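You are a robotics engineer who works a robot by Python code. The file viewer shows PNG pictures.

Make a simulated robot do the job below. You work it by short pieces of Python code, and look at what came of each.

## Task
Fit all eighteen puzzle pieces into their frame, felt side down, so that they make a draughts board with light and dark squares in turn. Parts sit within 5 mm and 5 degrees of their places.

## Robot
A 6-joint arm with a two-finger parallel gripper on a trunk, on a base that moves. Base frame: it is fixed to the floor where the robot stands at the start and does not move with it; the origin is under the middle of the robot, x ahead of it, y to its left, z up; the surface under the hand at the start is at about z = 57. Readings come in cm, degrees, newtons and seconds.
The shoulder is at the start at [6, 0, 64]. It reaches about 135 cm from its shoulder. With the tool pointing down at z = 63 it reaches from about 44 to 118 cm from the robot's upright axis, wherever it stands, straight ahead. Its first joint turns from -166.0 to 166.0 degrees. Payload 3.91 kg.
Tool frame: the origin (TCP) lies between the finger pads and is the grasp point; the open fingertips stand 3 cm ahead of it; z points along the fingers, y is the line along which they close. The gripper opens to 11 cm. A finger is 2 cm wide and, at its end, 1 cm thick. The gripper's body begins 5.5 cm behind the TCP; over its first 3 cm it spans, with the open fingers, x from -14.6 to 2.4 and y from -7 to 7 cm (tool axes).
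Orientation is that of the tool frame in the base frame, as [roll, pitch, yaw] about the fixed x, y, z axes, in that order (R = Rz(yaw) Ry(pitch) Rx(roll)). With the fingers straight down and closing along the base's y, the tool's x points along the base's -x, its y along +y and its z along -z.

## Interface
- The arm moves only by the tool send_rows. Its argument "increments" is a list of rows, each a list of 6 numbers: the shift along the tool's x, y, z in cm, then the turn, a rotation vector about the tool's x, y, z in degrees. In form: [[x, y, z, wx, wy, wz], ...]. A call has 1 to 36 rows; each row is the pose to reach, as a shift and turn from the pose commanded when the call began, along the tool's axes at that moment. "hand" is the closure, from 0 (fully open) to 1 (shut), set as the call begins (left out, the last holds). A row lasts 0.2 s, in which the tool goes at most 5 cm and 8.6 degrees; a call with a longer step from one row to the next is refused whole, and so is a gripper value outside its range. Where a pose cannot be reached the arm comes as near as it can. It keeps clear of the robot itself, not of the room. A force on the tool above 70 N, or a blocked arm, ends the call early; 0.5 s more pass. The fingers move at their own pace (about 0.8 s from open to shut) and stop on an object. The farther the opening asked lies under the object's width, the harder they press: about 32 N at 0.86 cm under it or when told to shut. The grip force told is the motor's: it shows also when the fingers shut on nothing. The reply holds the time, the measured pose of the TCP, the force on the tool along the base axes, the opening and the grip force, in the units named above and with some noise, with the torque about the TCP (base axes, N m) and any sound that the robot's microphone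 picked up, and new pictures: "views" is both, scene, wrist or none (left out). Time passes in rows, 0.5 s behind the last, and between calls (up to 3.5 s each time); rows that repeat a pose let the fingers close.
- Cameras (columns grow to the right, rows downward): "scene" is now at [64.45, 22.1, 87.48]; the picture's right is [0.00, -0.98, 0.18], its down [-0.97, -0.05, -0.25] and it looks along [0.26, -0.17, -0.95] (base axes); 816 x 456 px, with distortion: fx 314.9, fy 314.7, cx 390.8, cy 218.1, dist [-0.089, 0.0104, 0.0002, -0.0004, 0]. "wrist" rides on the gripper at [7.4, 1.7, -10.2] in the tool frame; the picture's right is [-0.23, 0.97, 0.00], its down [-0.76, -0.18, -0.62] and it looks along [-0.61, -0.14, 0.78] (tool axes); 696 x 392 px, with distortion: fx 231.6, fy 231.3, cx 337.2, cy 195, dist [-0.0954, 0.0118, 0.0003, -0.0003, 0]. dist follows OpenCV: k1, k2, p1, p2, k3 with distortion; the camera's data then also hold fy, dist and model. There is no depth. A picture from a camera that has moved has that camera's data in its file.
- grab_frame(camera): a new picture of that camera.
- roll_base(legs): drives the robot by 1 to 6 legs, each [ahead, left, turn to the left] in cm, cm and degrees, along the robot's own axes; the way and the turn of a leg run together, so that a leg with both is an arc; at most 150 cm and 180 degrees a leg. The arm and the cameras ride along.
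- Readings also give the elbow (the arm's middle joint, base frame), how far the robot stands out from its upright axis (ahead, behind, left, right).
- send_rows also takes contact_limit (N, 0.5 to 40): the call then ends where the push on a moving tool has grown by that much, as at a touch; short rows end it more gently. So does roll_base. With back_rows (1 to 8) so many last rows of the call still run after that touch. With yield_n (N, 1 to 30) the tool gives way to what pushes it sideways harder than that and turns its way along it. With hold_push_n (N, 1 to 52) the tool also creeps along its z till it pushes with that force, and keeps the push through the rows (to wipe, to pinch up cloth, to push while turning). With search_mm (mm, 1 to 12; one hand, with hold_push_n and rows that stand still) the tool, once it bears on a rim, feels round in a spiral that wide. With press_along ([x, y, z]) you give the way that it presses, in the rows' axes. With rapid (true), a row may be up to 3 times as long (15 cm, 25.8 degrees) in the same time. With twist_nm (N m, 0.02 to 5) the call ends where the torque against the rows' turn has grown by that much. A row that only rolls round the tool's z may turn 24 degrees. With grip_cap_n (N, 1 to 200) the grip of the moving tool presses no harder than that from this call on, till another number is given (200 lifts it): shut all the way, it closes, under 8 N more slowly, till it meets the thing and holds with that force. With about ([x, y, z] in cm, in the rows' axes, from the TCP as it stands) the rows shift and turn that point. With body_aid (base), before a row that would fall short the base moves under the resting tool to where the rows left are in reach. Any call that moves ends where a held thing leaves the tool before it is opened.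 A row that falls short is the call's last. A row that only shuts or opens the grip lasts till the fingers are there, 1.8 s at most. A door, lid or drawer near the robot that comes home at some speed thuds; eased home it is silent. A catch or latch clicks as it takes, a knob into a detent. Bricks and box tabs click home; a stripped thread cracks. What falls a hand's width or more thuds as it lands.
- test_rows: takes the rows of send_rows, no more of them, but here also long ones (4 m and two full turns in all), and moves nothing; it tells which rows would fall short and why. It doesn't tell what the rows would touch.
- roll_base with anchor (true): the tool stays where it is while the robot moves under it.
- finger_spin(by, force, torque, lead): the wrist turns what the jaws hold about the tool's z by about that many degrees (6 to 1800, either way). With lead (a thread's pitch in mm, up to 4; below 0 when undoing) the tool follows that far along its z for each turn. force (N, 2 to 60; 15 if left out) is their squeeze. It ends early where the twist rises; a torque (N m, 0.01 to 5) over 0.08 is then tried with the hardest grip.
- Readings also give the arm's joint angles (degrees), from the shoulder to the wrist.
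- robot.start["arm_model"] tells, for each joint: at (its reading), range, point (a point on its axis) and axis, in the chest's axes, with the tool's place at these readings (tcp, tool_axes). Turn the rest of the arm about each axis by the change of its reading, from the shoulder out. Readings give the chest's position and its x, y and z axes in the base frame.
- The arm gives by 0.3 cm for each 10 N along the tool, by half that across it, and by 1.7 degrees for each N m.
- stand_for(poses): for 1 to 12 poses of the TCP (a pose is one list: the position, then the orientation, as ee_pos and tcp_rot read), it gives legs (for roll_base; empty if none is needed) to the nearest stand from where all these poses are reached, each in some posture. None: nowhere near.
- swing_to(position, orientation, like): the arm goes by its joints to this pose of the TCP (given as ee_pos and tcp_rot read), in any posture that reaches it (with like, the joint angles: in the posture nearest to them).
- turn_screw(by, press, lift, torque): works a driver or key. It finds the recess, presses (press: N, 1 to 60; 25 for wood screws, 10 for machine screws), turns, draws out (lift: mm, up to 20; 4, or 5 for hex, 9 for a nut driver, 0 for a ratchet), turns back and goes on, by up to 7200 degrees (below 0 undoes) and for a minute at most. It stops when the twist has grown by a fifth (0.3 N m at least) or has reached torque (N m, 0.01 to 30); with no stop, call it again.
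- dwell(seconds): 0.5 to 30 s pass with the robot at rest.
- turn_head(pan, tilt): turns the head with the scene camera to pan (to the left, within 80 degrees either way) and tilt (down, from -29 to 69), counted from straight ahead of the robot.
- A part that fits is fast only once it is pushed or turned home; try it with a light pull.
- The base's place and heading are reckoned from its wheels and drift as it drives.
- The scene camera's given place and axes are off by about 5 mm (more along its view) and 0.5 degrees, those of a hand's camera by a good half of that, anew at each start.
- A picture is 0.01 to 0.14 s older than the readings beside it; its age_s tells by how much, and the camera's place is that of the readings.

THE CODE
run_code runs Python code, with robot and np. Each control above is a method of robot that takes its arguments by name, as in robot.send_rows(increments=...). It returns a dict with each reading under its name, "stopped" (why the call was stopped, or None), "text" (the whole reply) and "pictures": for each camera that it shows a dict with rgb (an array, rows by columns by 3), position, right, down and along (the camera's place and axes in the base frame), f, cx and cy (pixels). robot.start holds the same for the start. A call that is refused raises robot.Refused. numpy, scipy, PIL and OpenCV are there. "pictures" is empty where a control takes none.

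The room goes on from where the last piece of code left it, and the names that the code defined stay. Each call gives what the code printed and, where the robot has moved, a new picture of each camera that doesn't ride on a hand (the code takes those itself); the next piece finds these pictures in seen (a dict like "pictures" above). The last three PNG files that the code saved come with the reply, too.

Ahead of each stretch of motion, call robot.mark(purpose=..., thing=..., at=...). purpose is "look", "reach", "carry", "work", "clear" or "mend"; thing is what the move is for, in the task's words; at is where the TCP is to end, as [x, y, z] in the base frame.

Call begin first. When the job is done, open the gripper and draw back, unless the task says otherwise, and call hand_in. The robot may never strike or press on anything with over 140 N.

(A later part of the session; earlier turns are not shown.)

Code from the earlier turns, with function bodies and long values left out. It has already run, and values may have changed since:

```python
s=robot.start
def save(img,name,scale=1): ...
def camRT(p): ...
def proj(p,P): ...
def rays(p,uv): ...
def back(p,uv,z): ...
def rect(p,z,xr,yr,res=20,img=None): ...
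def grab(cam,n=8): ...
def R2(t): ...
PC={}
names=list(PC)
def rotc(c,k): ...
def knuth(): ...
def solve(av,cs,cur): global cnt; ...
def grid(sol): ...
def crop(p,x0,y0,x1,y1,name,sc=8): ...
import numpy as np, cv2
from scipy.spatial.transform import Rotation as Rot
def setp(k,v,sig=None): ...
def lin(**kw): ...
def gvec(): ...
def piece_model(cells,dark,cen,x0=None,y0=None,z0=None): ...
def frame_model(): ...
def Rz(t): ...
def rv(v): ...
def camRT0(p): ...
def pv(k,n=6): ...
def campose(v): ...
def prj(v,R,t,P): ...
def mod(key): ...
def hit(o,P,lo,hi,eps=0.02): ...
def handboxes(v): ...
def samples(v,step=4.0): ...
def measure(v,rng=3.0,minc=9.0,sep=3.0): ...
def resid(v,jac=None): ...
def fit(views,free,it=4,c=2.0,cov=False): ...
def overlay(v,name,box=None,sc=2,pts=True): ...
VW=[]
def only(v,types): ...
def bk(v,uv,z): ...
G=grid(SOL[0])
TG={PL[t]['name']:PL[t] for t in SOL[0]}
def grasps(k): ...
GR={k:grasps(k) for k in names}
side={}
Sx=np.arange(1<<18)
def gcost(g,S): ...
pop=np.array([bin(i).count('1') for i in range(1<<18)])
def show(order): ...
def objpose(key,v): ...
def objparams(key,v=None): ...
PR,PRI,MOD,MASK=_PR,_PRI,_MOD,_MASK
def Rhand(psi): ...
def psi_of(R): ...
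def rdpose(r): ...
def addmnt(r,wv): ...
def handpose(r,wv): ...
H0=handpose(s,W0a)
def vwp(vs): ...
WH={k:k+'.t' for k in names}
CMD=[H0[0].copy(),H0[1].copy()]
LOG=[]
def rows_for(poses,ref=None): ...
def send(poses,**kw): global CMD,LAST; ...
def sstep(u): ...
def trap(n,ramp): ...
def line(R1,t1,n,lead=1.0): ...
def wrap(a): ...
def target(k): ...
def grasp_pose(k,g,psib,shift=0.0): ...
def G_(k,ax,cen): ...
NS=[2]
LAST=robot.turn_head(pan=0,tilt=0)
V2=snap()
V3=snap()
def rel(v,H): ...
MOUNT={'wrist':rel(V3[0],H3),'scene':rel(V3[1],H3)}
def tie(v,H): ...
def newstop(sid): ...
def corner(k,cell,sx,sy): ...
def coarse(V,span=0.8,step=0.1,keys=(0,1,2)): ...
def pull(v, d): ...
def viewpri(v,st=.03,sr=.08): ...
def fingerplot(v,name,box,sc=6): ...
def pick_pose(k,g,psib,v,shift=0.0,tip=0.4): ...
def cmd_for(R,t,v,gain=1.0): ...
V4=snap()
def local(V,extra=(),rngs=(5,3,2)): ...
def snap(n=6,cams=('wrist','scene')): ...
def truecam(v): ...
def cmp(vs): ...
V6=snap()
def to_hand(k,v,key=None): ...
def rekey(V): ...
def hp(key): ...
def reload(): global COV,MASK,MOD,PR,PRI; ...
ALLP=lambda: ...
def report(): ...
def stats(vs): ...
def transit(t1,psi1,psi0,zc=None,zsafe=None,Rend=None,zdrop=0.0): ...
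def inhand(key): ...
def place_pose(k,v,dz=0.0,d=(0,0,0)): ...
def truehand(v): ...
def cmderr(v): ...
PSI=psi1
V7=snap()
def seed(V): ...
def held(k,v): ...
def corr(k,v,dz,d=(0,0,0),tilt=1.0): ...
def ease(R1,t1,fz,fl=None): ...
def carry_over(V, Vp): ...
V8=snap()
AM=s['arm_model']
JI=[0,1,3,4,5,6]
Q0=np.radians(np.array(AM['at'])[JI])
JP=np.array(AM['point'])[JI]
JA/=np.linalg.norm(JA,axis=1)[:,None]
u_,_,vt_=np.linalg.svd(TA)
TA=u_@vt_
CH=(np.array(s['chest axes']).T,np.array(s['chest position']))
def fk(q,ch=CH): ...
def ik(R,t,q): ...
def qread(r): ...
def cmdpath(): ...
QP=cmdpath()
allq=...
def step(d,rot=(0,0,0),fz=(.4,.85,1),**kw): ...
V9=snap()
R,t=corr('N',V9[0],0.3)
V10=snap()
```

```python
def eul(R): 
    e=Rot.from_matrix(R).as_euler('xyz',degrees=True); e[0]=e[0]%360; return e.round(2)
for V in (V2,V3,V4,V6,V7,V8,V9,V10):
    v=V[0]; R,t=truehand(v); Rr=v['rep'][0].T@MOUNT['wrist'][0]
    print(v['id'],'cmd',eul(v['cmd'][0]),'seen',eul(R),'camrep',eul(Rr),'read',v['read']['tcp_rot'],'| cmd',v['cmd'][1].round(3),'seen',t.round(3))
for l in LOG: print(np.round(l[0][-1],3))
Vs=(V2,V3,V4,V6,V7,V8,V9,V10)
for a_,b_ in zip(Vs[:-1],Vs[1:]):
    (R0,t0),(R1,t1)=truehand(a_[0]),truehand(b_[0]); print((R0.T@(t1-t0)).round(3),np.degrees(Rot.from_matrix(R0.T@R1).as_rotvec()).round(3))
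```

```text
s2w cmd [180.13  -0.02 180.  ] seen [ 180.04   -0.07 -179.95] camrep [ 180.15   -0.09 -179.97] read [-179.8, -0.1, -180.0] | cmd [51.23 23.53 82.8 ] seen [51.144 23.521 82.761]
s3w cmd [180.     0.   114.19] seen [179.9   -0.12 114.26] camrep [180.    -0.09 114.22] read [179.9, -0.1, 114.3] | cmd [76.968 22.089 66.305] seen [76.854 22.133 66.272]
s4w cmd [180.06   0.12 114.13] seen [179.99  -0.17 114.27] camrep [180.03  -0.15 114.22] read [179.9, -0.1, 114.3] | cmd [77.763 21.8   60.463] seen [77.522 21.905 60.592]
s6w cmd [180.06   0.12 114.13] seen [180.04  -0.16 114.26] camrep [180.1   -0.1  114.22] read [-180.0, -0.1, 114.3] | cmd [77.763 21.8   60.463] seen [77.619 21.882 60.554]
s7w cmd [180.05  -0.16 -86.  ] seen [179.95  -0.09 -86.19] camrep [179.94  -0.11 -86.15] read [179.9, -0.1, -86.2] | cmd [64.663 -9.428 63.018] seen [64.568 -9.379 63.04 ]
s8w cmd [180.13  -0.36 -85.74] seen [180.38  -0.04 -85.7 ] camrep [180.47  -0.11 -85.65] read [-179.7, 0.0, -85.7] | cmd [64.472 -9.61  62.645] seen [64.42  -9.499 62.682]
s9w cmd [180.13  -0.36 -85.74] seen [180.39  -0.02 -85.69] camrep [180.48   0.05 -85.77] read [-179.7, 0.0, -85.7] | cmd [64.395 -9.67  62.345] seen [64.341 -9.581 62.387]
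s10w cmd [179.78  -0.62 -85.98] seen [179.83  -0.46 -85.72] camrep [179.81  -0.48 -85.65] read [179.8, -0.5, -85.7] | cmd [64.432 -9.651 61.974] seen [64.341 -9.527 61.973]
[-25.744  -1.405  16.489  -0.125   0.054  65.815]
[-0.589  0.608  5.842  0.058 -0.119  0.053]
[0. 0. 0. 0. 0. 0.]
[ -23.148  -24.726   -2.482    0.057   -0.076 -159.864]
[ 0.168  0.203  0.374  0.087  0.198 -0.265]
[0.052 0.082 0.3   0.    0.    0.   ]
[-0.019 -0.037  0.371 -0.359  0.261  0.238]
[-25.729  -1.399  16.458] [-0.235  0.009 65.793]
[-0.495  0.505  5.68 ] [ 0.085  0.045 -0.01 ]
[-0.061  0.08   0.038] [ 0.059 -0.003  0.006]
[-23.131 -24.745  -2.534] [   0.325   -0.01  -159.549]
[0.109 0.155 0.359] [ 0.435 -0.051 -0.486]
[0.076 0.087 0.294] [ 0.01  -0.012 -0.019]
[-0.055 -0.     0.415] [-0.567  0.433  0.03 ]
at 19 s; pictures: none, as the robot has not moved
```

```python
step(np.array([.04,-.03,-.23]))
V11=snap(); carry_over(V11,V10); local(V11); print(held('N',V11[0]),cmderr(V11[0])); print(LAST['joint angles'],LAST['ft_torque'])
(R0,t0),(R1,t1)=truehand(V10[0]),truehand(V11[0]); print(t1-t0,(R0.T@(t1-t0)).round(3),np.degrees(Rot.from_matrix(R0.T@R1).as_rotvec()).round(3))
overlay(V11[0],'a.png',(150,20,500,250),4)
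```

```text
t 19.6 pos [64.12, -9.54, 61.87] err [-0.35  0.14  0.13] [ 0.13 -0.12  0.28] F [-0.1, -0.3, -1.2] w 2.42 19.8 q6 -103.0
["joints allow a turn about the tool's z of: [270.0, -70.0]"]
s11 [ 0.211 -0.019 -0.086] [ 0.003  0.043 -0.012] [(635, 0.39), (23, 0.48)] [array([ 0.03,  0.  , -0.02])]
[-0.51 -0.04  0.21  0.72 -0.21  0.18] [-0.141  0.122  0.04   0.133 -0.072  0.266]
[9.2, 14.1, 0.0, 124.3, -0.8, 41.5, -103.0] [0.0, -0.02, 0.01]
[-0.00987012 -0.03242495 -0.18841914] [0.03  0.012 0.189] [ 0.031  0.037 -0.005]
at 20 s; pictures: scene, a.png
```

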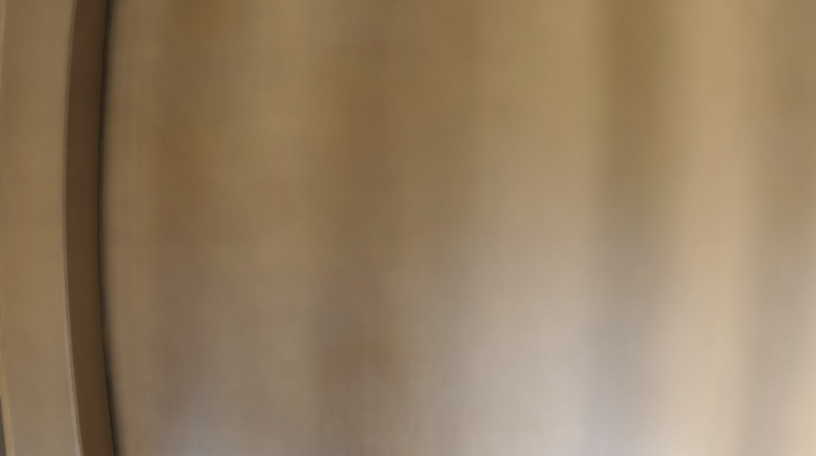

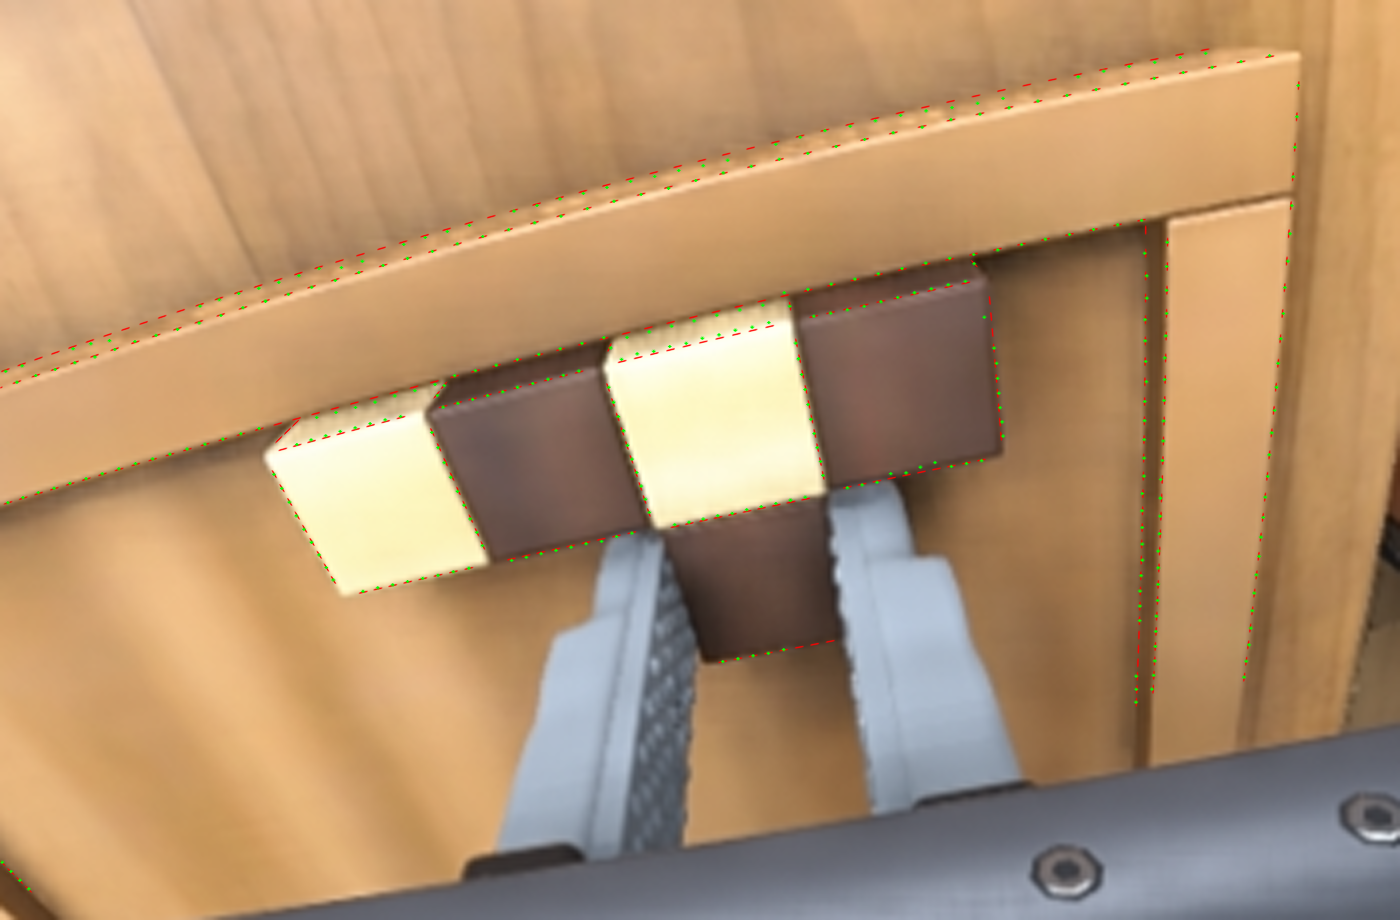

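```python
step(np.array([.05,0,-.06]),fz=(.6,1))
V12=snap(); carry_over(V12,V11); local(V12); print(held('N',V12[0]),cmderr(V12[0])); print(LAST['joint angles'],LAST['ft_torque'])
(R0,t0),(R1,t1)=truehand(V11[0]),truehand(V12[0]); print(t1-t0,(R0.T@(t1-t0)).round(3),np.degrees(Rot.from_matrix(R0.T@R1).as_rotvec()).round(3))
```

```text
t 20.0 pos [64.16, -9.55, 61.87] err [-0.36  0.13  0.19] [ 0.13 -0.12  0.28] F [-1.3, 0.7, 0.0] w 2.42 19.1 q6 -103.0
["joints allow a turn about the tool's z of: [270.0, -70.0]"]
s12 [ 0.192 -0.015 -0.129] [ 0.043  0.028 -0.048] [(634, 0.39), (16, 0.22)] [array([ 0.02,  0.  , -0.02])]
[-0.31 -0.1   0.18  0.28 -0.17  0.16] [-0.17   0.116  0.057  0.172 -0.088  0.23 ]
[9.3, 14.1, 0.0, 124.2, -0.7, 41.5, -103.0] [0.05, -0.01, -0.02]
[ 0.02105818 -0.00591678 -0.04292214] [ 0.007 -0.021  0.043] [ 0.018 -0.039  0.036]
at 20 s; pictures: scene
```

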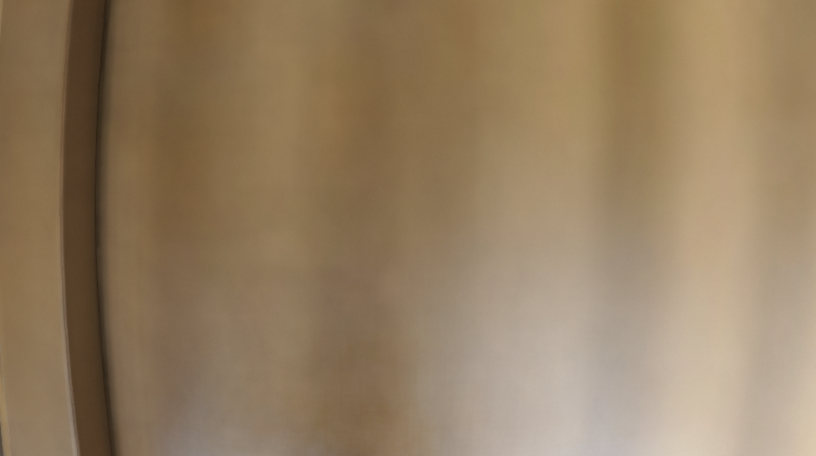

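```python
Vx=snap(); carry_over(Vx,V12); local(Vx); print(held('N',Vx[0]),cmderr(Vx[0]),Vx[0]['age_s'],V12[0]['age_s'],Vx[0]['rep'][1],V12[0]['rep'][1])
VW[:]=[v for v in VW if v['sid']!=Vx[0]['sid']]
for l in LOG: print(len(l[0]),l[1],l[2].split('\n')[0])
print(LAST['text'])
```

```text
s13 [ 0.192 -0.015 -0.128] [ 0.046  0.029 -0.048] [(634, 0.39), (28, 0.37)] [array([-0.02, -0.  ,  0.01])]
[-0.31 -0.09  0.18  0.29 -0.17  0.16] [-0.17   0.116  0.058  0.175 -0.086  0.23 ] 0.117 0.117 [ 63.09 -16.94  72.12] [ 63.09 -16.94  72.12]
11 {'hand': 0.5454545454545454} clock: 5.9
7 {'contact_limit': 8} clock: 8.8
1 {'hand': 0.8318181818181818} clock: 9.3
29 {} clock: 15.9
4 {} clock: 16.9
3 {} clock: 17.9
3 {} clock: 18.7
3 {} clock: 19.6
2 {} clock: 20.0
clock: 20.0
ee_pos: [64.16, -9.55, 61.87]
tcp_rot: [179.9, -0.5, -85.7]
ft_force: [-1.3, 0.7, 0.0]
ft_torque: [0.05, -0.01, -0.02]
grip_width: 2.42
finger_force: 19.1
joint angles: [9.3, 14.1, 0.0, 124.2, -0.7, 41.5, -103.0]
elbow: [25.08, -2.88, 120.5]
joints allow a turn about the tool's z of: [270.0, -70.0]
robot x, y, heading: [0.1, 0.22, 0.1]
stands out: [70.8, 30.5, 30.5, 30.5]
chest position: [6.34, -0.09, 63.86]
chest axes: [[1.0, 0.0, -0.0037], [0.0, 1.0, 0.0004], [0.0037, -0.0004, 1.0]]
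head pan, tilt: [0.1, 0.0]
at 20 s; pictures: none, as the robot has not moved
```

```python
def to_board(k,v,key=None):
    Ro,to=objpose(WH[k],v); e=pv(v['sid']+'_'); Re=rv(e[3:]); th=v['hand'][1]
    Ro=Re@Ro; to=Re@(to-th)+th+e[:3]; key=key or k+'.b'
    for i,x in enumerate([to[0],to[1],np.arctan2(Ro[1,0],Ro[0,0])]): setp(key+str(i),x)
    WH[k]=key; return key
def dev(k):
    e=pv(WH[k],3); t=target(k); return np.r_[(e[:2]-t[:2])@R2(PR['fr2'])*10,np.degrees(wrap(e[2]-t[2]))].round(2)
robot.mark(purpose='clear',thing='puzzle piece (Y shape, dark stub)',at=[float(x) for x in CMD[1]])
send([tuple(CMD)],hand=1-3.2/11)
V13=snap(); carry_over(V13,V12); kb=to_board('N',V12[0]); rekey(V13); local(V13,[kb+str(i) for i in range(3)])
print(dev('N'),cmderr(V13[0]))
(R0,t0),(R1,t1)=truehand(V11[0]),truehand(V13[0]); print(t1-t0,np.degrees(Rot.from_matrix(R1@R0.T).as_rotvec()).round(3))
overlay(V13[0],'a.png',(150,20,500,250),4)
```

```text
t 20.9 pos [64.33, -9.65, 61.63] err [-0.19  0.03 -0.05] [ 0.23 -0.11  0.18] F [-0.3, -0.6, 0.6] w 3.25 0.2 q6 -103.0
['mean force: [-0.33, 0.16, -0.16]', "joints allow a turn about the tool's z of: [270.0, -70.0]"]
s14 [ 0.098  0.061 -0.006] [-0.035  0.074  0.008] [(632, 0.4), (16, 0.24)] [array([ 0.01,  0.  , -0.01])]
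[-0.12 -0.08  0.17] [-0.094  0.092 -0.06   0.193 -0.034  0.186]
[ 0.09708363 -0.03003264 -0.16027256] [ 0.061  0.038 -0.079]
at 21 s; pictures: scene, a.png
```

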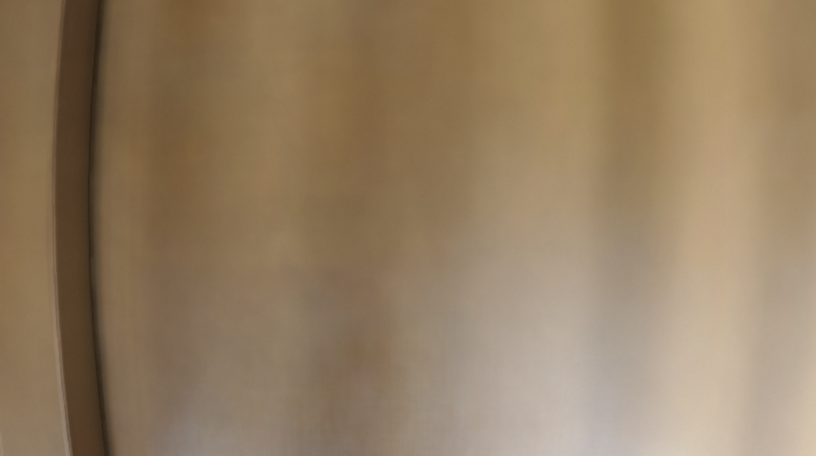

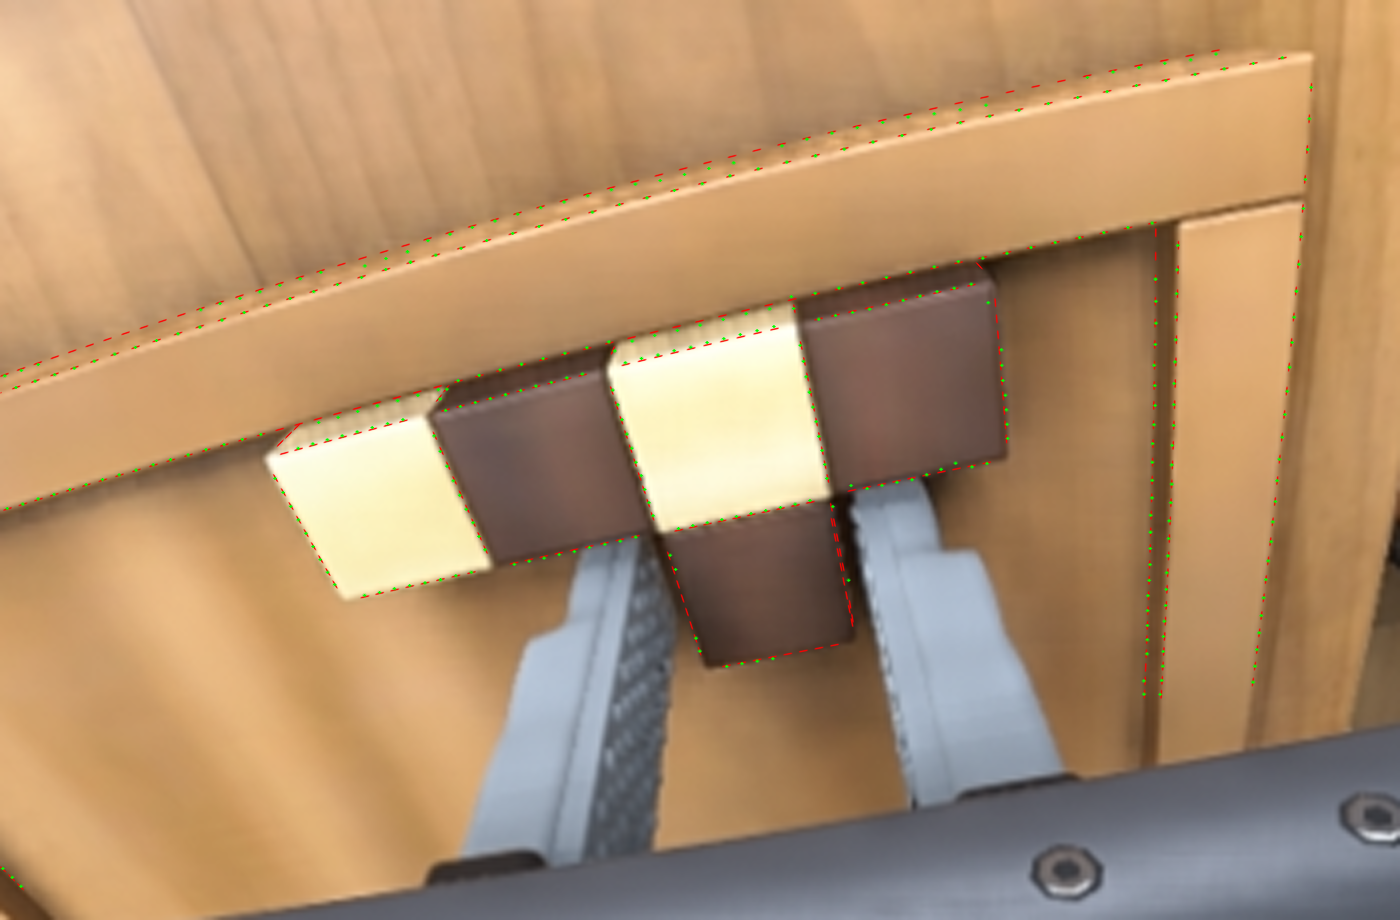

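```python
def cellpolys(k,e=None):
    e=pv(WH[k],3) if e is None else e; a=PR['a']
    return [e[:2]+((c-PC[k]['cen'])*a+np.array([[-1,-1],[1,-1],[1,1],[-1,1]])*(a/2-PR['g']))@R2(e[2]).T for c in PC[k]['cells']]
def pdist(A,B):
    best=-1e9
    for P,Q in((A,B),(B,A)):
        for i in range(4):
            d=P[(i+1)%4]-P[i]; n=np.array([d[1],-d[0]])/np.linalg.norm(d)
            if n@(P.mean(0)-P[i])>0: n=-n
            best=max(best,((Q-P[i])@n).min())
    return best
def finger_clear(k,xy,psi,wd,op):
    fp=[xy+np.array([[-1,s_*op/2],[1,s_*op/2],[1,s_*(op/2+1.1)],[-1,s_*(op/2+1.1)]])@R2(psi).T for s_ in(-1,1)]
    ob=[p for j in names if j!=k and WH[j].endswith('.t') for p in cellpolys(j)]+[pv('fr',2)+np.array([[-1,-1],[1,-1],[1,1],[-1,1]])@R2(PR['fr2']).T*(PR['fw']+PR['fb'])]
    return min(pdist(f,o) for f in fp for o in ob if np.linalg.norm(o.mean(0)-xy)<30)
def variants(k):
    base=TG[k]; out=[]
    for q in range(4):
        c=rotc(PC[k]['cells'],q); off=base['cells'].mean(0)-c.mean(0); d=c+np.round(off).astype(int)
        if np.allclose(off,np.round(off)) and {tuple(x) for x in d.tolist()}=={tuple(x) for x in base['cells'].tolist()} and np.all((d.sum(1)%2==1)==PC[k]['dark']): out.append(dict(base,q=q,cells=d))
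    return out
OPT={}
for k in names:
    if k=='N': continue
    OPT[k]=[]; keep=TG[k]
    for tg in variants(k):
        TG[k]=tg
        for g in GR[k]:
            wd=g['n']*2.6-.1
            for pb in((90,-90) if g['ax']==0 else (0,)):
                xy,ps=grasp_pose(k,g,np.radians(pb)); az=np.arctan2(xy[1],xy[0]-6); ps=az+wrap(ps-az)
                if abs(ps-az)>np.radians(165): continue
                cl=finger_clear(k,xy,ps,wd,wd+1.4)
                if cl<0.4: continue
                OPT[k].append(dict(k=k,tg=tg,g=g,pb=pb,ps=np.degrees(ps),xy=xy,cl=cl,wd=wd))
    TG[k]=keep
def nrows(dp,d): return max(abs(dp)/8.3,d/4.4)
PB=[90,0,-90]; WR=0.06
def plan_order(S0,pb0,ban=lambda o:False):
    best=np.full((3,1<<18),np.inf); best[:,-1]=0; nx=np.zeros((3,1<<18),int); allo=[o for k in OPT for o in OPT[k] if not ban(o)]
    Sv=Sx[(Sx&S0)==S0]; pp=pop[Sv]
    for n in range(17,-1,-1):
        S=Sv[pp==n]
        if not len(S): continue
        for oi,o in enumerate(allo):
            k=o['k']; b=names.index(k); T=S[(S>>b&1)==0]
            if not len(T): continue
            con=[w_|((T&m)>0) for w_,m in side[k]]; d=np.linalg.norm(o['xy']-target(k)[:2])
            c=gcost(o['g'],T)+1.0*(con[0]&con[1])+1.0*(con[2]&con[3])+WR*nrows(o['pb']+4-o['ps'],d)+best[PB.index(o['pb']),T|1<<b]
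            for j,p0 in enumerate(PB):
                cj=c+WR*nrows(p0+4-o['ps'],d); m=cj<best[j,T]-1e-9; best[j,T[m]]=cj[m]; nx[j,T[m]]=oi
    S=S0; j=PB.index(pb0); out=[]; print('cost',best[j,S])
    while S!=(1<<18)-1:
        o=dict(allo[nx[j,S]]); g=o['g']; k=o['k']; o['cat']=2 if (S&g['mask'] or g['cube']) else int(g['wall'])
        con=[bool(w_|((S&m)>0)) for w_,m in side[k]]
        print(k,'cat',o['cat'],'ax',g['ax'],'n',g['n'],g['cen'],'lat %.1f lon %.1f'%(g['lat'],g['lon']),'tight',int(con[0]&con[1]),int(con[2]&con[3]),'psi %d -> %d'%(o['ps'],o['pb']+4),'clear %.1f'%o['cl'],o['xy'].round(0))
        out.append(o); S|=1<<names.index(k); j=PB.index(o['pb'])
    return out
PLAN=plan_order(1<<names.index('N'),90)
```

```text
cost 86.81824890954802
A cat 0 ax 0 n 2 [1.5 2. ] lat 0.5 lon 0.5 tight 1 0 psi -4 -> 94 clear 5.5 [91. 48.]
G cat 0 ax 0 n 1 [6. 8.] lat 0.8 lon 1.2 tight 0 0 psi 100 -> 94 clear 2.6 [ 96. -18.]
K cat 1 ax 0 n 1 [0. 4.] lat 0.6 lon 0.2 tight 1 0 psi 22 -> 94 clear 4.0 [ 82. -34.]
H cat 0 ax 1 n 1 [2. 6.] lat 1.0 lon 0.6 tight 0 0 psi 93 -> 4 clear 2.9 [ 94. -23.]
Q cat 1 ax 0 n 2 [0.5 8. ] lat 0.3 lon 0.3 tight 0 1 psi 0 -> -86 clear 5.4 [58. 41.]
I cat 1 ax 0 n 1 [9. 7.] lat 0.4 lon 0.6 tight 1 0 psi -83 -> 94 clear 5.1 [ 95. -36.]
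F cat 0 ax 1 n 3 [3. 6.] lat 0.2 lon 0.7 tight 0 1 psi 150 -> 4 clear 2.6 [98. -6.]
J cat 0 ax 0 n 1 [7. 1.] lat 0.8 lon 0.4 tight 0 0 psi 7 -> -86 clear 5.6 [ 82. -23.]
X cat 0 ax 0 n 1 [5. 2.] lat 1.0 lon 0.0 tight 1 0 psi -98 -> -86 clear 4.3 [62. 28.]
E cat 0 ax 1 n 2 [4.  7.5] lat 1.0 lon 0.7 tight 0 1 psi -56 -> 4 clear 4.5 [93.  6.]
P cat 0 ax 0 n 3 [5. 3.] lat 0.7 lon 0.8 tight 1 0 psi 91 -> 94 clear 3.3 [71. 39.]
C cat 1 ax 1 n 3 [5. 8.] lat 0.0 lon 0.0 tight 1 1 psi 92 -> 4 clear 1.3 [85. 34.]
O cat 0 ax 0 n 1 [6. 5.] lat 1.0 lon 1.5 tight 1 1 psi -84 -> -86 clear 5.3 [76. 51.]
M cat 0 ax 1 n 2 [7.  5.5] lat 1.3 lon 0.2 tight 1 1 psi -187 -> 4 clear 4.3 [ 61. -36.]
B cat 0 ax 1 n 2 [8.  3.5] lat 0.3 lon 0.2 tight 1 0 psi -89 -> 4 clear 3.3 [97. 33.]
D cat 2 ax 1 n 3 [8. 6.] lat 0.0 lon 0.0 tight 1 1 psi -26 -> 4 clear 2.0 [94. 22.]
L cat 2 ax 0 n 3 [7. 2.] lat 0.2 lon 0.5 tight 1 1 psi -26 -> -86 clear 2.8 [ 69. -25.]
at 21 s; pictures: none, as the robot has not moved
```

```python
DESC=dict(A='staircase of six',B='triangle of six',C='Z shape, dark ends',D='Z shape, light ends',E='block with a tail',F='branched six',G='L shape',H='T shape',I='V shape',J='Y shape, light stub',K='second Y shape, light stub',L='stepped fork',M='F shape',N='Y shape, dark stub',O='long Z',P='long step',Q='wedge of six',X='cross')
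def thing(k): return f'puzzle piece ({DESC[k]})'
def fl(t): return [round(float(x),2) for x in t]
# gaps between pieces, linear in their small offsets
CT=[]
for i in range(10):
    for j in range(10):
        k=G[i,j]
        if k=='#': continue
        for d in((1,0),(-1,0),(0,1),(0,-1)):
            c=(i+d[0],j+d[1]); o=G[c] if 0<=c[0]<10 and 0<=c[1]<10 else 'w'
            if o==k or (o not in 'w#' and o<k): continue
            n=np.array(d,float); e=np.array([-n[1],n[0]])
            for sg in(-1,1): CT.append((k,o,n,np.array([i,j])+n/2+sg*e*.48))
def lever(k,n,p): r=(p-TG[k]['cells'].mean(0))*26; return np.r_[n,(r[0]*n[1]-r[1]*n[0])*np.pi/180]
GM=np.zeros((len(CT),54))
for r_,(k,o,n,p) in enumerate(CT):
    b=names.index(k); GM[r_,3*b:3*b+3]=-lever(k,n,p)
    if o not in 'w#': b=names.index(o); GM[r_,3*b:3*b+3]=lever(o,n,p)
def placed(): return [k for k in names if '.b' in WH[k]]
def devs():
    u=np.zeros(54)
    for k in placed(): b=names.index(k); u[3*b:3*b+3]=dev(k)
    return u
def gaps(k,d):
    """gaps (mm) of piece k at offset d to walls and placed pieces: rows, values"""
    u=devs(); b=names.index(k); u[3*b:3*b+3]=d; pl=set(placed())|{'w','#',k}
    rows=[r for r,c in enumerate(CT) if k in c[:2] and c[0] in pl and c[1] in pl]
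    return rows,1+GM[rows]@u
def gapsum(k,d):
    rows,g=gaps(k,d); out={}
    for r,x in zip(rows,g):
        a_,o,n,p=CT[r]; key=(o if a_==k else a_)+{(1,0):'+x',(-1,0):'-x',(0,1):'+y',(0,-1):'-y'}[tuple((n if a_==k else -n).astype(int))]
        out[key]=min(out.get(key,9),round(float(x),2))
    return out
def spring(k):
    u=devs(); fr_=[3*names.index(j)+i for j in names if j!=k and j not in placed() for i in range(3)]; me=[3*names.index(k)+i for i in range(3)]
    u[me]=0; r0=GM@u; A=GM[:,me]
    if fr_:
        B=GM[:,fr_]; Pj=lambda x:x-B@np.linalg.lstsq(B,x,rcond=None)[0]; r0=Pj(r0); A=Pj(A)
    return np.linalg.lstsq(A,-r0,rcond=None)[0],A.T@A
def lattice(k,v,dz,goal=None,rot=True,wt=0.25):
    """steps of 1 mm and 0.5 degrees that bring the held piece nearest to its best place"""
    import itertools
    d0,Hs=spring(k); d0=d0 if goal is None else np.array(goal,float); Hs=Hs/Hs[0,0]
    Rf,tf=objpose('fr',v); Rm,tm=v['hand']; Rl,tl=inhand(WH[k]); cen=np.r_[(TG[k]['cells'].mean(0)-4.5)*PR['a'],PR['ft']]
    rows,g0=gaps(k,(0,0,0)); b=names.index(k); Gk=GM[rows][:,3*b:3*b+3]; best=None
    for n in itertools.product(*[range(-2,3)]*2,range(-4,5)) if rot else [(0,0,0)]:
        w_=np.radians(np.array(n)*.5); R=Rm@rv(w_)
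        p=Rf.T@(tm+R@tl-tf)-cen; e=np.degrees(Rot.from_matrix(Rf.T@R@Rl@Rz(-TG[k]['q']*np.pi/2)).as_rotvec())
        need=Rf@(np.r_[d0[:2]/10,dz]-p)
        for ax in(np.floor,np.ceil):
            for ay in(np.floor,np.ceil):
                st=np.array([ax(need[0]*10),ay(need[1]*10),np.round(need[2]*10)])/10; q=(p+Rf.T@st)*10; d=np.r_[q[:2],e[2]]
                c=(d-d0)@Hs@(d-d0)+wt*(e[0]**2+e[1]**2)+.01*np.abs(n).sum()
                if len(rows): c+=4*max(0,.6-(g0+Gk@d).min())**2
                if best is None or c<best[0]: best=(c,w_,st,np.r_[d,q[2],e[:2]])
    c,w_,st,pred=best; print(' goal',d0.round(2),'step',st,np.degrees(w_).round(1),'-> expect',pred.round(2))
    return CMD[0]@rv(w_),CMD[1]+st
def snapE(R):
    """nearest orientation in the middle of the arm's steps"""
    e=eul(R); o=np.array([-.1,-.15,-.24]); return Rot.from_euler('xyz',np.round((e-o)*2)/2+o,degrees=True).as_matrix()
def prune():
    for v in VW[:-14]:
        for x in('img','co','all'): v.pop(x,None)
def ba(n=1):
    for _ in range(n):
        for v in VW:
            if 'img' in v: measure(v,2)
        fit(VW,ALLP(),it=3,cov=True)
    prune()
ZC=66.5; BIAS=np.array([-.11,.08,0.])
def approach(o,hand=None,zsafe=64.0):
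    global PSI,VH
    k=o['k']; TG[k]=o['tg']; o.setdefault('tip',{0:.4,1:1.0,2:1.0}[o['cat']]); o.setdefault('shift',0.0)
    R,t=pick_pose(k,o['g'],np.radians(o['pb']),None,o['shift'],o['tip']); ps=np.radians(o['ps'])+wrap(psi_of(R)-np.radians(o['ps']))
    robot.mark(purpose='reach',thing=thing(k),at=fl(t))
    th=np.r_[t[:2],PR['zt']+PR['h']+3+2.3]-BIAS
    P=transit(th,ps,PSI,zc=ZC,zsafe=zsafe,Rend=snapE(R)); P.append(P[-1])
    tr=robot.test_rows(increments=rows_for(P))['text']; assert 'every row' in tr,tr
    send(P,**({} if hand is None else dict(hand=hand))); PSI=ps
    VH=snap(); seed(VH); local(VH); local(VH,[WH[k]+str(i) for i in range(3)],(2,)); print('cmderr',cmderr(VH[0]))
    return VH
def descend(o):
    global VD,PSI
    k=o['k']; v=VH[0]; R,t=pick_pose(k,o['g'],np.radians(o['pb']),v,o['shift'],o['tip']); Rm,tm=v['hand']
    w_=np.radians(np.round(np.degrees(Rot.from_matrix(Rm.T@R).as_rotvec())*2)/2); st=np.round(t-tm,1); print(' step',st,np.degrees(w_))
    send(ease(CMD[0]@rv(w_),CMD[1]+st,[.06,.25,.55,.82,.96,1],[.3,.75,1,1,1,1]),hand=1-(o['wd']+1.4)/11)
    PSI+=wrap(psi_of(CMD[0])-PSI)
    VD=snap(); carry_over(VD,VH); local(VD); R,t=pick_pose(k,o['g'],np.radians(o['pb']),VD[0],o['shift'],o['tip']); Rm,tm=VD[0]['hand']
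    off=Rm.T@(t-tm); print(' off (tool axes)',off.round(2),np.degrees(Rot.from_matrix(Rm.T@R).as_rotvec()).round(2))
    return off
def close(o,under=.7):
    global VC
    k=o['k']; send([tuple(CMD)],hand=1-(o['wd']-under)/11)
    VC=snap(); carry_over(VC,VD); old=WH[k]
    key=to_hand(k,VC[0],k+'.h%d_'%NS[0]); rekey(VC); fr_=[key+str(i) for i in range(6)]
    for i,sg in((3,.05),(4,.002),(5,.002)): PRI[key+str(i)]=(PR[key+str(i)],sg)
    local(VC,fr_); WH[k]=old; to_hand(k,VC[0],'tmp.h'); WH[k]=key
    for i,sg in((3,.01),(4,.001),(5,.001)): PRI[key+str(i)]=(PR['tmp.h'+str(i)],sg)
    fit(VC,fr_,cov=True); print(' before',hp('tmp.h'),'\n in hand',hp(key))
def refit_held(k,V,sz=.03,st=.004):
    key=to_hand(k,V[0],k+'.h%d_'%NS[0]); rekey(V)
    for i,sg in((3,sz),(4,st),(5,st)): PRI[key+str(i)]=(PR[key+str(i)],sg)
    local(V,[key+str(i) for i in range(6)]); print(' in hand',hp(key))
def carry(o,dz=2.25):
    global PSI,VP
    k=o['k']; R,t=place_pose(k,None,dz); ps=np.radians(o['pb']+4); ps+=wrap(psi_of(R)-ps)
    Rs=snapE(R); tl=inhand(WH[k])[1]; t=t+R@tl-Rs@tl
    robot.mark(purpose='carry',thing=thing(k),at=fl(t-[0,0,dz]))
    P=transit(t-BIAS,ps,PSI,zc=t[2]+3.0,zsafe=CMD[1][2]+2.6,Rend=Rs,zdrop=1.5); P.append(P[-1])
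    assert len(P)<=36,len(P)
    tr=robot.test_rows(increments=rows_for(P))['text']; assert 'every row' in tr,tr
    send(P); PSI=ps
    VP=snap(); seed(VP); refit_held(k,VP); state(k)
def state(k):
    h=held(k,VP[0]); print(' held',h,'cmderr',cmderr(VP[0]),'\n gaps',gapsum(k,h[:3])); return h
def fine(o,dz,goal=None,rot=True,limit=None,fz=(.45,.9,1,1,1),fl_=(.7,1,1,1,1)):
    global VP
    k=o['k']; R,t=lattice(k,VP[0],dz,goal,rot); h0=held(k,VP[0])
    send(ease(R,t,list(fz),list(fl_)),**({} if limit is None else dict(contact_limit=limit)))
    V=snap(); carry_over(V,VP); VP=V; local(V); return state(k)
def release(o,op=.7):
    global VR
    k=o['k']; robot.mark(purpose='clear',thing=thing(k),at=fl(CMD[1]))
    send([tuple(CMD)],hand=1-(o['wd']+op)/11)
    VR=snap(); carry_over(VR,VP); kb=to_board(k,VP[0]); rekey(VR); local(VR,[kb+str(i) for i in range(3)])
    print(' placed',dev(k),gapsum(k,dev(k)))
ba(); report(); print(dev('N'))
o=PLAN[0]; approach(o); overlay(VH[0],'a.png')
```

```text
[0.34, 0.12, 0.37, 0.12, 0.37, 0.23, 0.36, 0.58, 0.36, 0.21, 0.37, 0.22]
fr0=70.145(0.046) fr1=-0.100(0.047) fr2=0.070(0.003) fw=13.048(0.047) fw2=13.050(0.048) fb=1.680(0.008) fh=2.010(0.010) ft=1.163(0.009) cu=-11.719(0.043) cv=11.663(0.043) a=2.598(0.009) g=0.048(0.001) h=1.737(0.008) rho=0.054(0.004) rhof=-0.019(0.012) felt=-0.013(0.007) zt=56.799(0.043) scene_b=-0.001(0.006) wrist_b=0.043(0.006)
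scene [ 0.143 -0.218  0.903] [-0.494 -0.254 -0.148] [0.07, 0.072, 0.051] [0.0, 0.0, 0.0]
wrist [-0.196  0.102 -0.011] [0.157 0.11  0.021] [0.096, 0.054, 0.1] [0.0, 0.0, 0.0]
[-0.14 -0.18  0.18]
t 26.1 pos [90.74, 47.37, 64.09] err [-0.15  0.08  0.25] [0.2  0.04 0.04] F [-0.2, 0.1, 0.1] w 3.25 0.1 q6 33.1
["joints allow a turn about the tool's z of: [140.0, -200.0]"]
s15 [ 0.013  0.042 -0.032] [-0.055  0.07   0.001] [(502, 0.36), (121, 0.51)] [array([-0.02, -0.11, -0.04])]
s15 [-0.004  0.046 -0.037] [-0.065  0.055  0.022] [(502, 0.35), (121, 0.53)] [array([-0.01, -0.1 , -0.02])]
cmderr [-0.154  0.127  0.217  0.138  0.09   0.061]
at 26 s; pictures: scene, a.png
```

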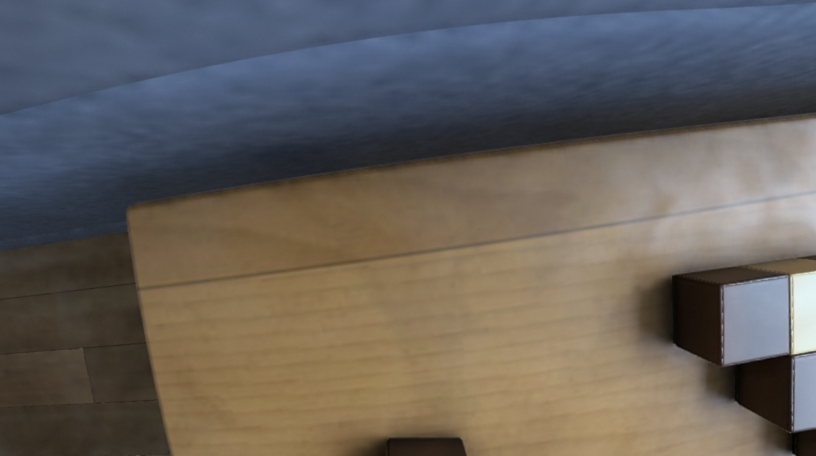

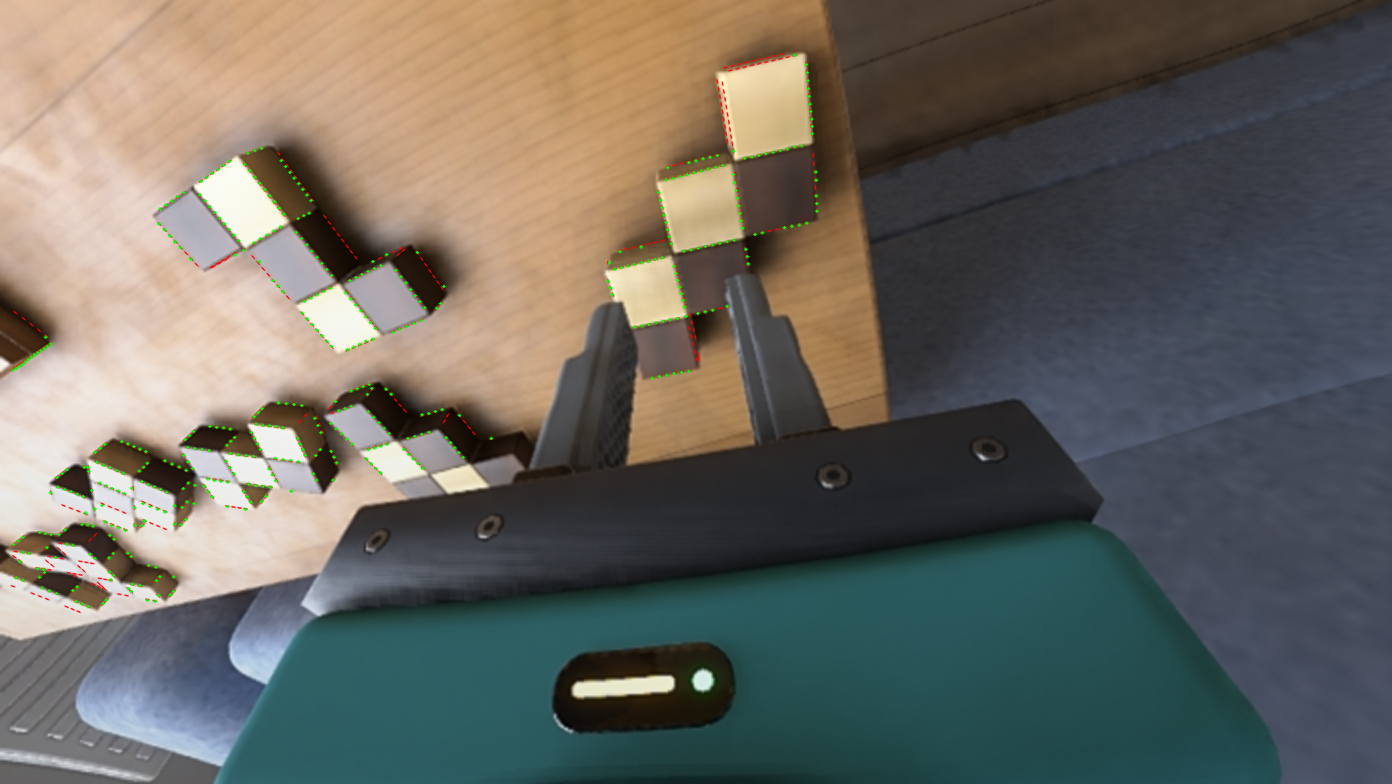

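```python
FY=0.04
def gripinfo(o):
    k=o['k']; Rl,tl=inhand(WH[k]); off=(np.array(o['g']['cen'],float)-TG[k]['cells'].mean(0))*PR['a']
    p=tl+Rl@Rz(-TG[k]['q']*np.pi/2)@np.r_[off,0]; print(' grip centre in tool',p.round(3)); return p
off=descend(o)
if abs(off[0])<.2 and abs(off[1])<.3 and abs(off[2])<.2:
    close(o); gripinfo(o)
overlay(VW[-2],'a.png',(150,0,500,250),4)
```

```text
step [ 0.   0.  -3.9] [ 0. -0. -0.]
t 27.6 pos [90.71, 47.28, 60.31] err [-0.18 -0.01  0.37] [0.1  0.04 0.04] F [-0.3, -0.4, 0.5] w 6.53 0.1 q6 33.1
["joints allow a turn about the tool's z of: [140.0, -200.0]"]
numpy/_core/_methods.py:222: RuntimeWarning: Degrees of freedom <= 0 for slice
  ret = _var(a, axis=axis, dtype=dtype, out=out, ddof=ddof,
numpy/_core/_methods.py:180: RuntimeWarning: invalid value encountered in divide
  arrmean = um.true_divide(arrmean, div, out=arrmean,
numpy/_core/_methods.py:214: RuntimeWarning: invalid value encountered in scalar divide
  ret = ret.dtype.type(ret / rcount)
s16 [-0.     0.086 -0.083] [0.001 0.07  0.02 ] [(486, 0.39), (0, nan)] [array([0., 0., 0.])]
 off (tool axes) [-0.05  0.06  0.03] [ 0.2  -0.27 -0.05]
t 28.3 pos [90.68, 47.26, 60.2] err [-0.21 -0.03  0.26] [0.01 0.15 0.04] F [0.3, 0.1, 0.3] w 5.07 22.7 q6 33.2
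['mean force: [-0.36, -0.48, 1.22]', "joints allow a turn about the tool's z of: [140.0, -200.0]"]
s17 [ 0.092  0.163 -0.067] [-0.034  0.021 -0.   ] [(475, 0.39), (8, 0.11)] [array([ 0.  , -0.04,  0.06])]
 before [-1.292  1.327 -3.343  0.074 -0.065 -0.319] 
 in hand [-1.264  1.265 -3.34  -0.285 -0.058 -0.322]
 grip centre in tool [-0.028 -0.04   3.331]
at 28 s; pictures: scene, a.png
```

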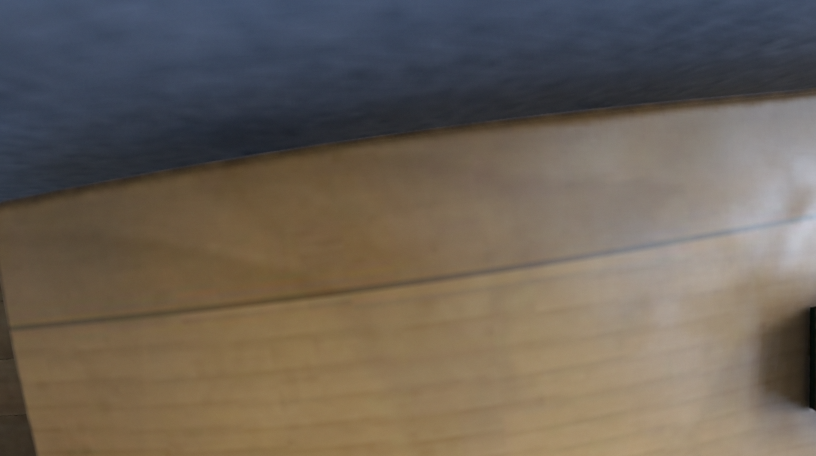

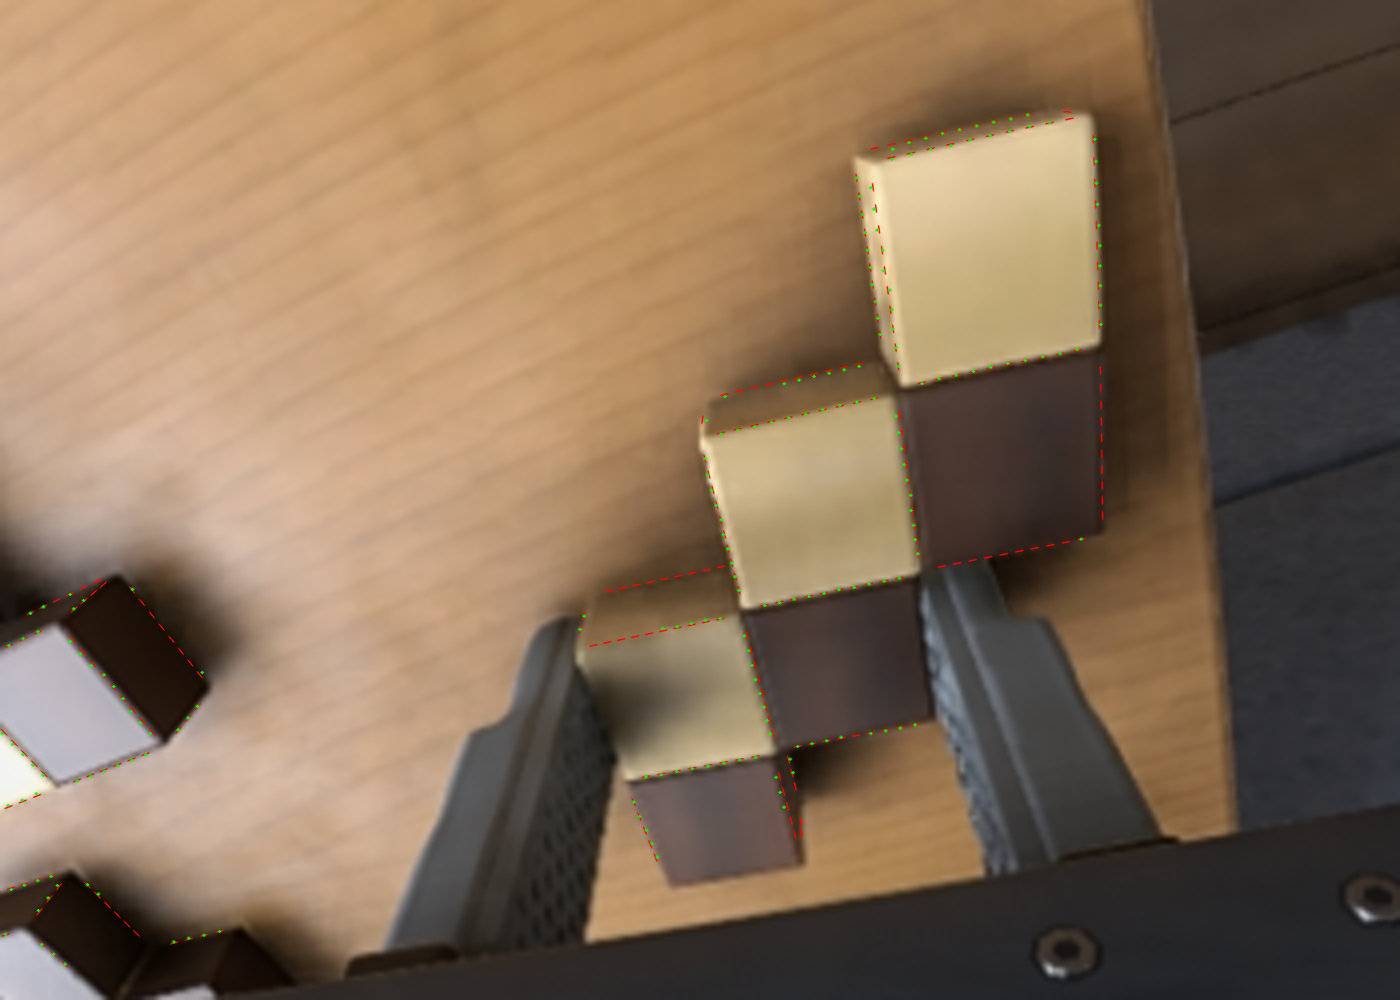

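```python
import warnings; warnings.filterwarnings('ignore')
FY=0.0
def reanchor(vs):
    global CMD
    A=[];b=[]; p0=np.array([70,0,62.])
    for v in vs:
        e=cmderr(v); r=v['cmd'][1]-p0; X=np.array([[0,r[2],-r[1]],[-r[2],0,r[0]],[r[1],-r[0],0]])
        A+= [np.c_[np.eye(3),X]/.05,np.c_[np.zeros((3,3)),np.eye(3)]/np.radians(.15)]; b+=[e[:3]/.05,np.radians(e[3:])/np.radians(.15)]
    x=np.linalg.lstsq(np.vstack(A),np.concatenate(b),rcond=None)[0]; Rx=rv(x[3:]); print('anchor',x[:3].round(3),np.degrees(x[3:]).round(3))
    f=lambda C:(Rx@C[0],Rx@(C[1]-p0)+p0+x[:3])
    CMD=list(f(CMD))
    for v in VW:
        if 'cmd' in v: v['cmd']=f(v['cmd'])
    for v in vs: print(v['id'],cmderr(v),eul(v['cmd'][0]),eul(truehand(v)[0]),truehand(v)[1].round(3))
reanchor([V2[0],V6[0],V9[0],V13[0],VH[0],VC[0]]); BIAS=np.zeros(3)
def snapE(R):
    e=eul(R); o=np.array([-.08,-.04,-.22]); return Rot.from_euler('xyz',np.round((e-o)*2)/2+o,degrees=True).as_matrix()
carry(o)
overlay(VP[0],'a.png',(100,0,600,280),3)
```

```text
anchor [-0.145  0.091  0.003] [ 0.181 -0.051  0.014]
s2w [ 0.054 -0.002 -0.12  -0.087  0.087  0.033] [ 179.95    0.03 -179.99] [ 180.03   -0.06 -179.95] [51.115 23.549 82.74 ]
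s6w [ 0.006 -0.035  0.012  0.083  0.133  0.116] [179.94  -0.03 114.15] [180.02  -0.16 114.26] [77.621 21.863 60.554]
s9w [-0.028 -0.016  0.07   0.179 -0.184  0.047] [180.2   -0.18 -85.73] [180.39  -0.02 -85.68] [64.225 -9.597 62.382]
s14w [-0.071 -0.016 -0.034 -0.002  0.008  0.179] [179.84  -0.44 -85.96] [179.83  -0.44 -85.78] [64.309 -9.605 61.618]
s15w [ 0.004  0.037  0.045 -0.043  0.141  0.048] [179.72  -0.11 175.77] [179.77  -0.25 175.82] [90.736 47.416 64.053]
s17w [ 0.037  0.032  0.026 -0.204  0.222  0.026] [179.72  -0.11 175.77] [179.94  -0.32 175.8 ] [90.772 47.423 60.133]
t 33.9 pos [62.77, -7.21, 63.66] err [-0.02 -0.09  0.12] [0.04 0.02 0.02] F [0.3, -0.2, -0.1] w 5.07 22.0 q6 -100.9
["joints allow a turn about the tool's z of: [270.0, -70.0]"]
s18 [-0.022 -0.024  0.001] [-0.022 -0.089 -0.05 ] [(597, 0.39), (33, 0.98)] [array([ 0.02,  0.  , -0.01])]
 in hand [-1.277  1.283 -3.325 -0.09   0.205 -0.36 ]
 held [-0.63 -1.21  0.16 23.87 -0.17  0.22] cmderr [-0.04  -0.112  0.124  0.017 -0.067 -0.03 ] 
 gaps {'N+x': 1.38, 'w-x': 0.37, 'w-y': -0.32, 'N-y': 0.07}
at 34 s; pictures: scene, a.png
```

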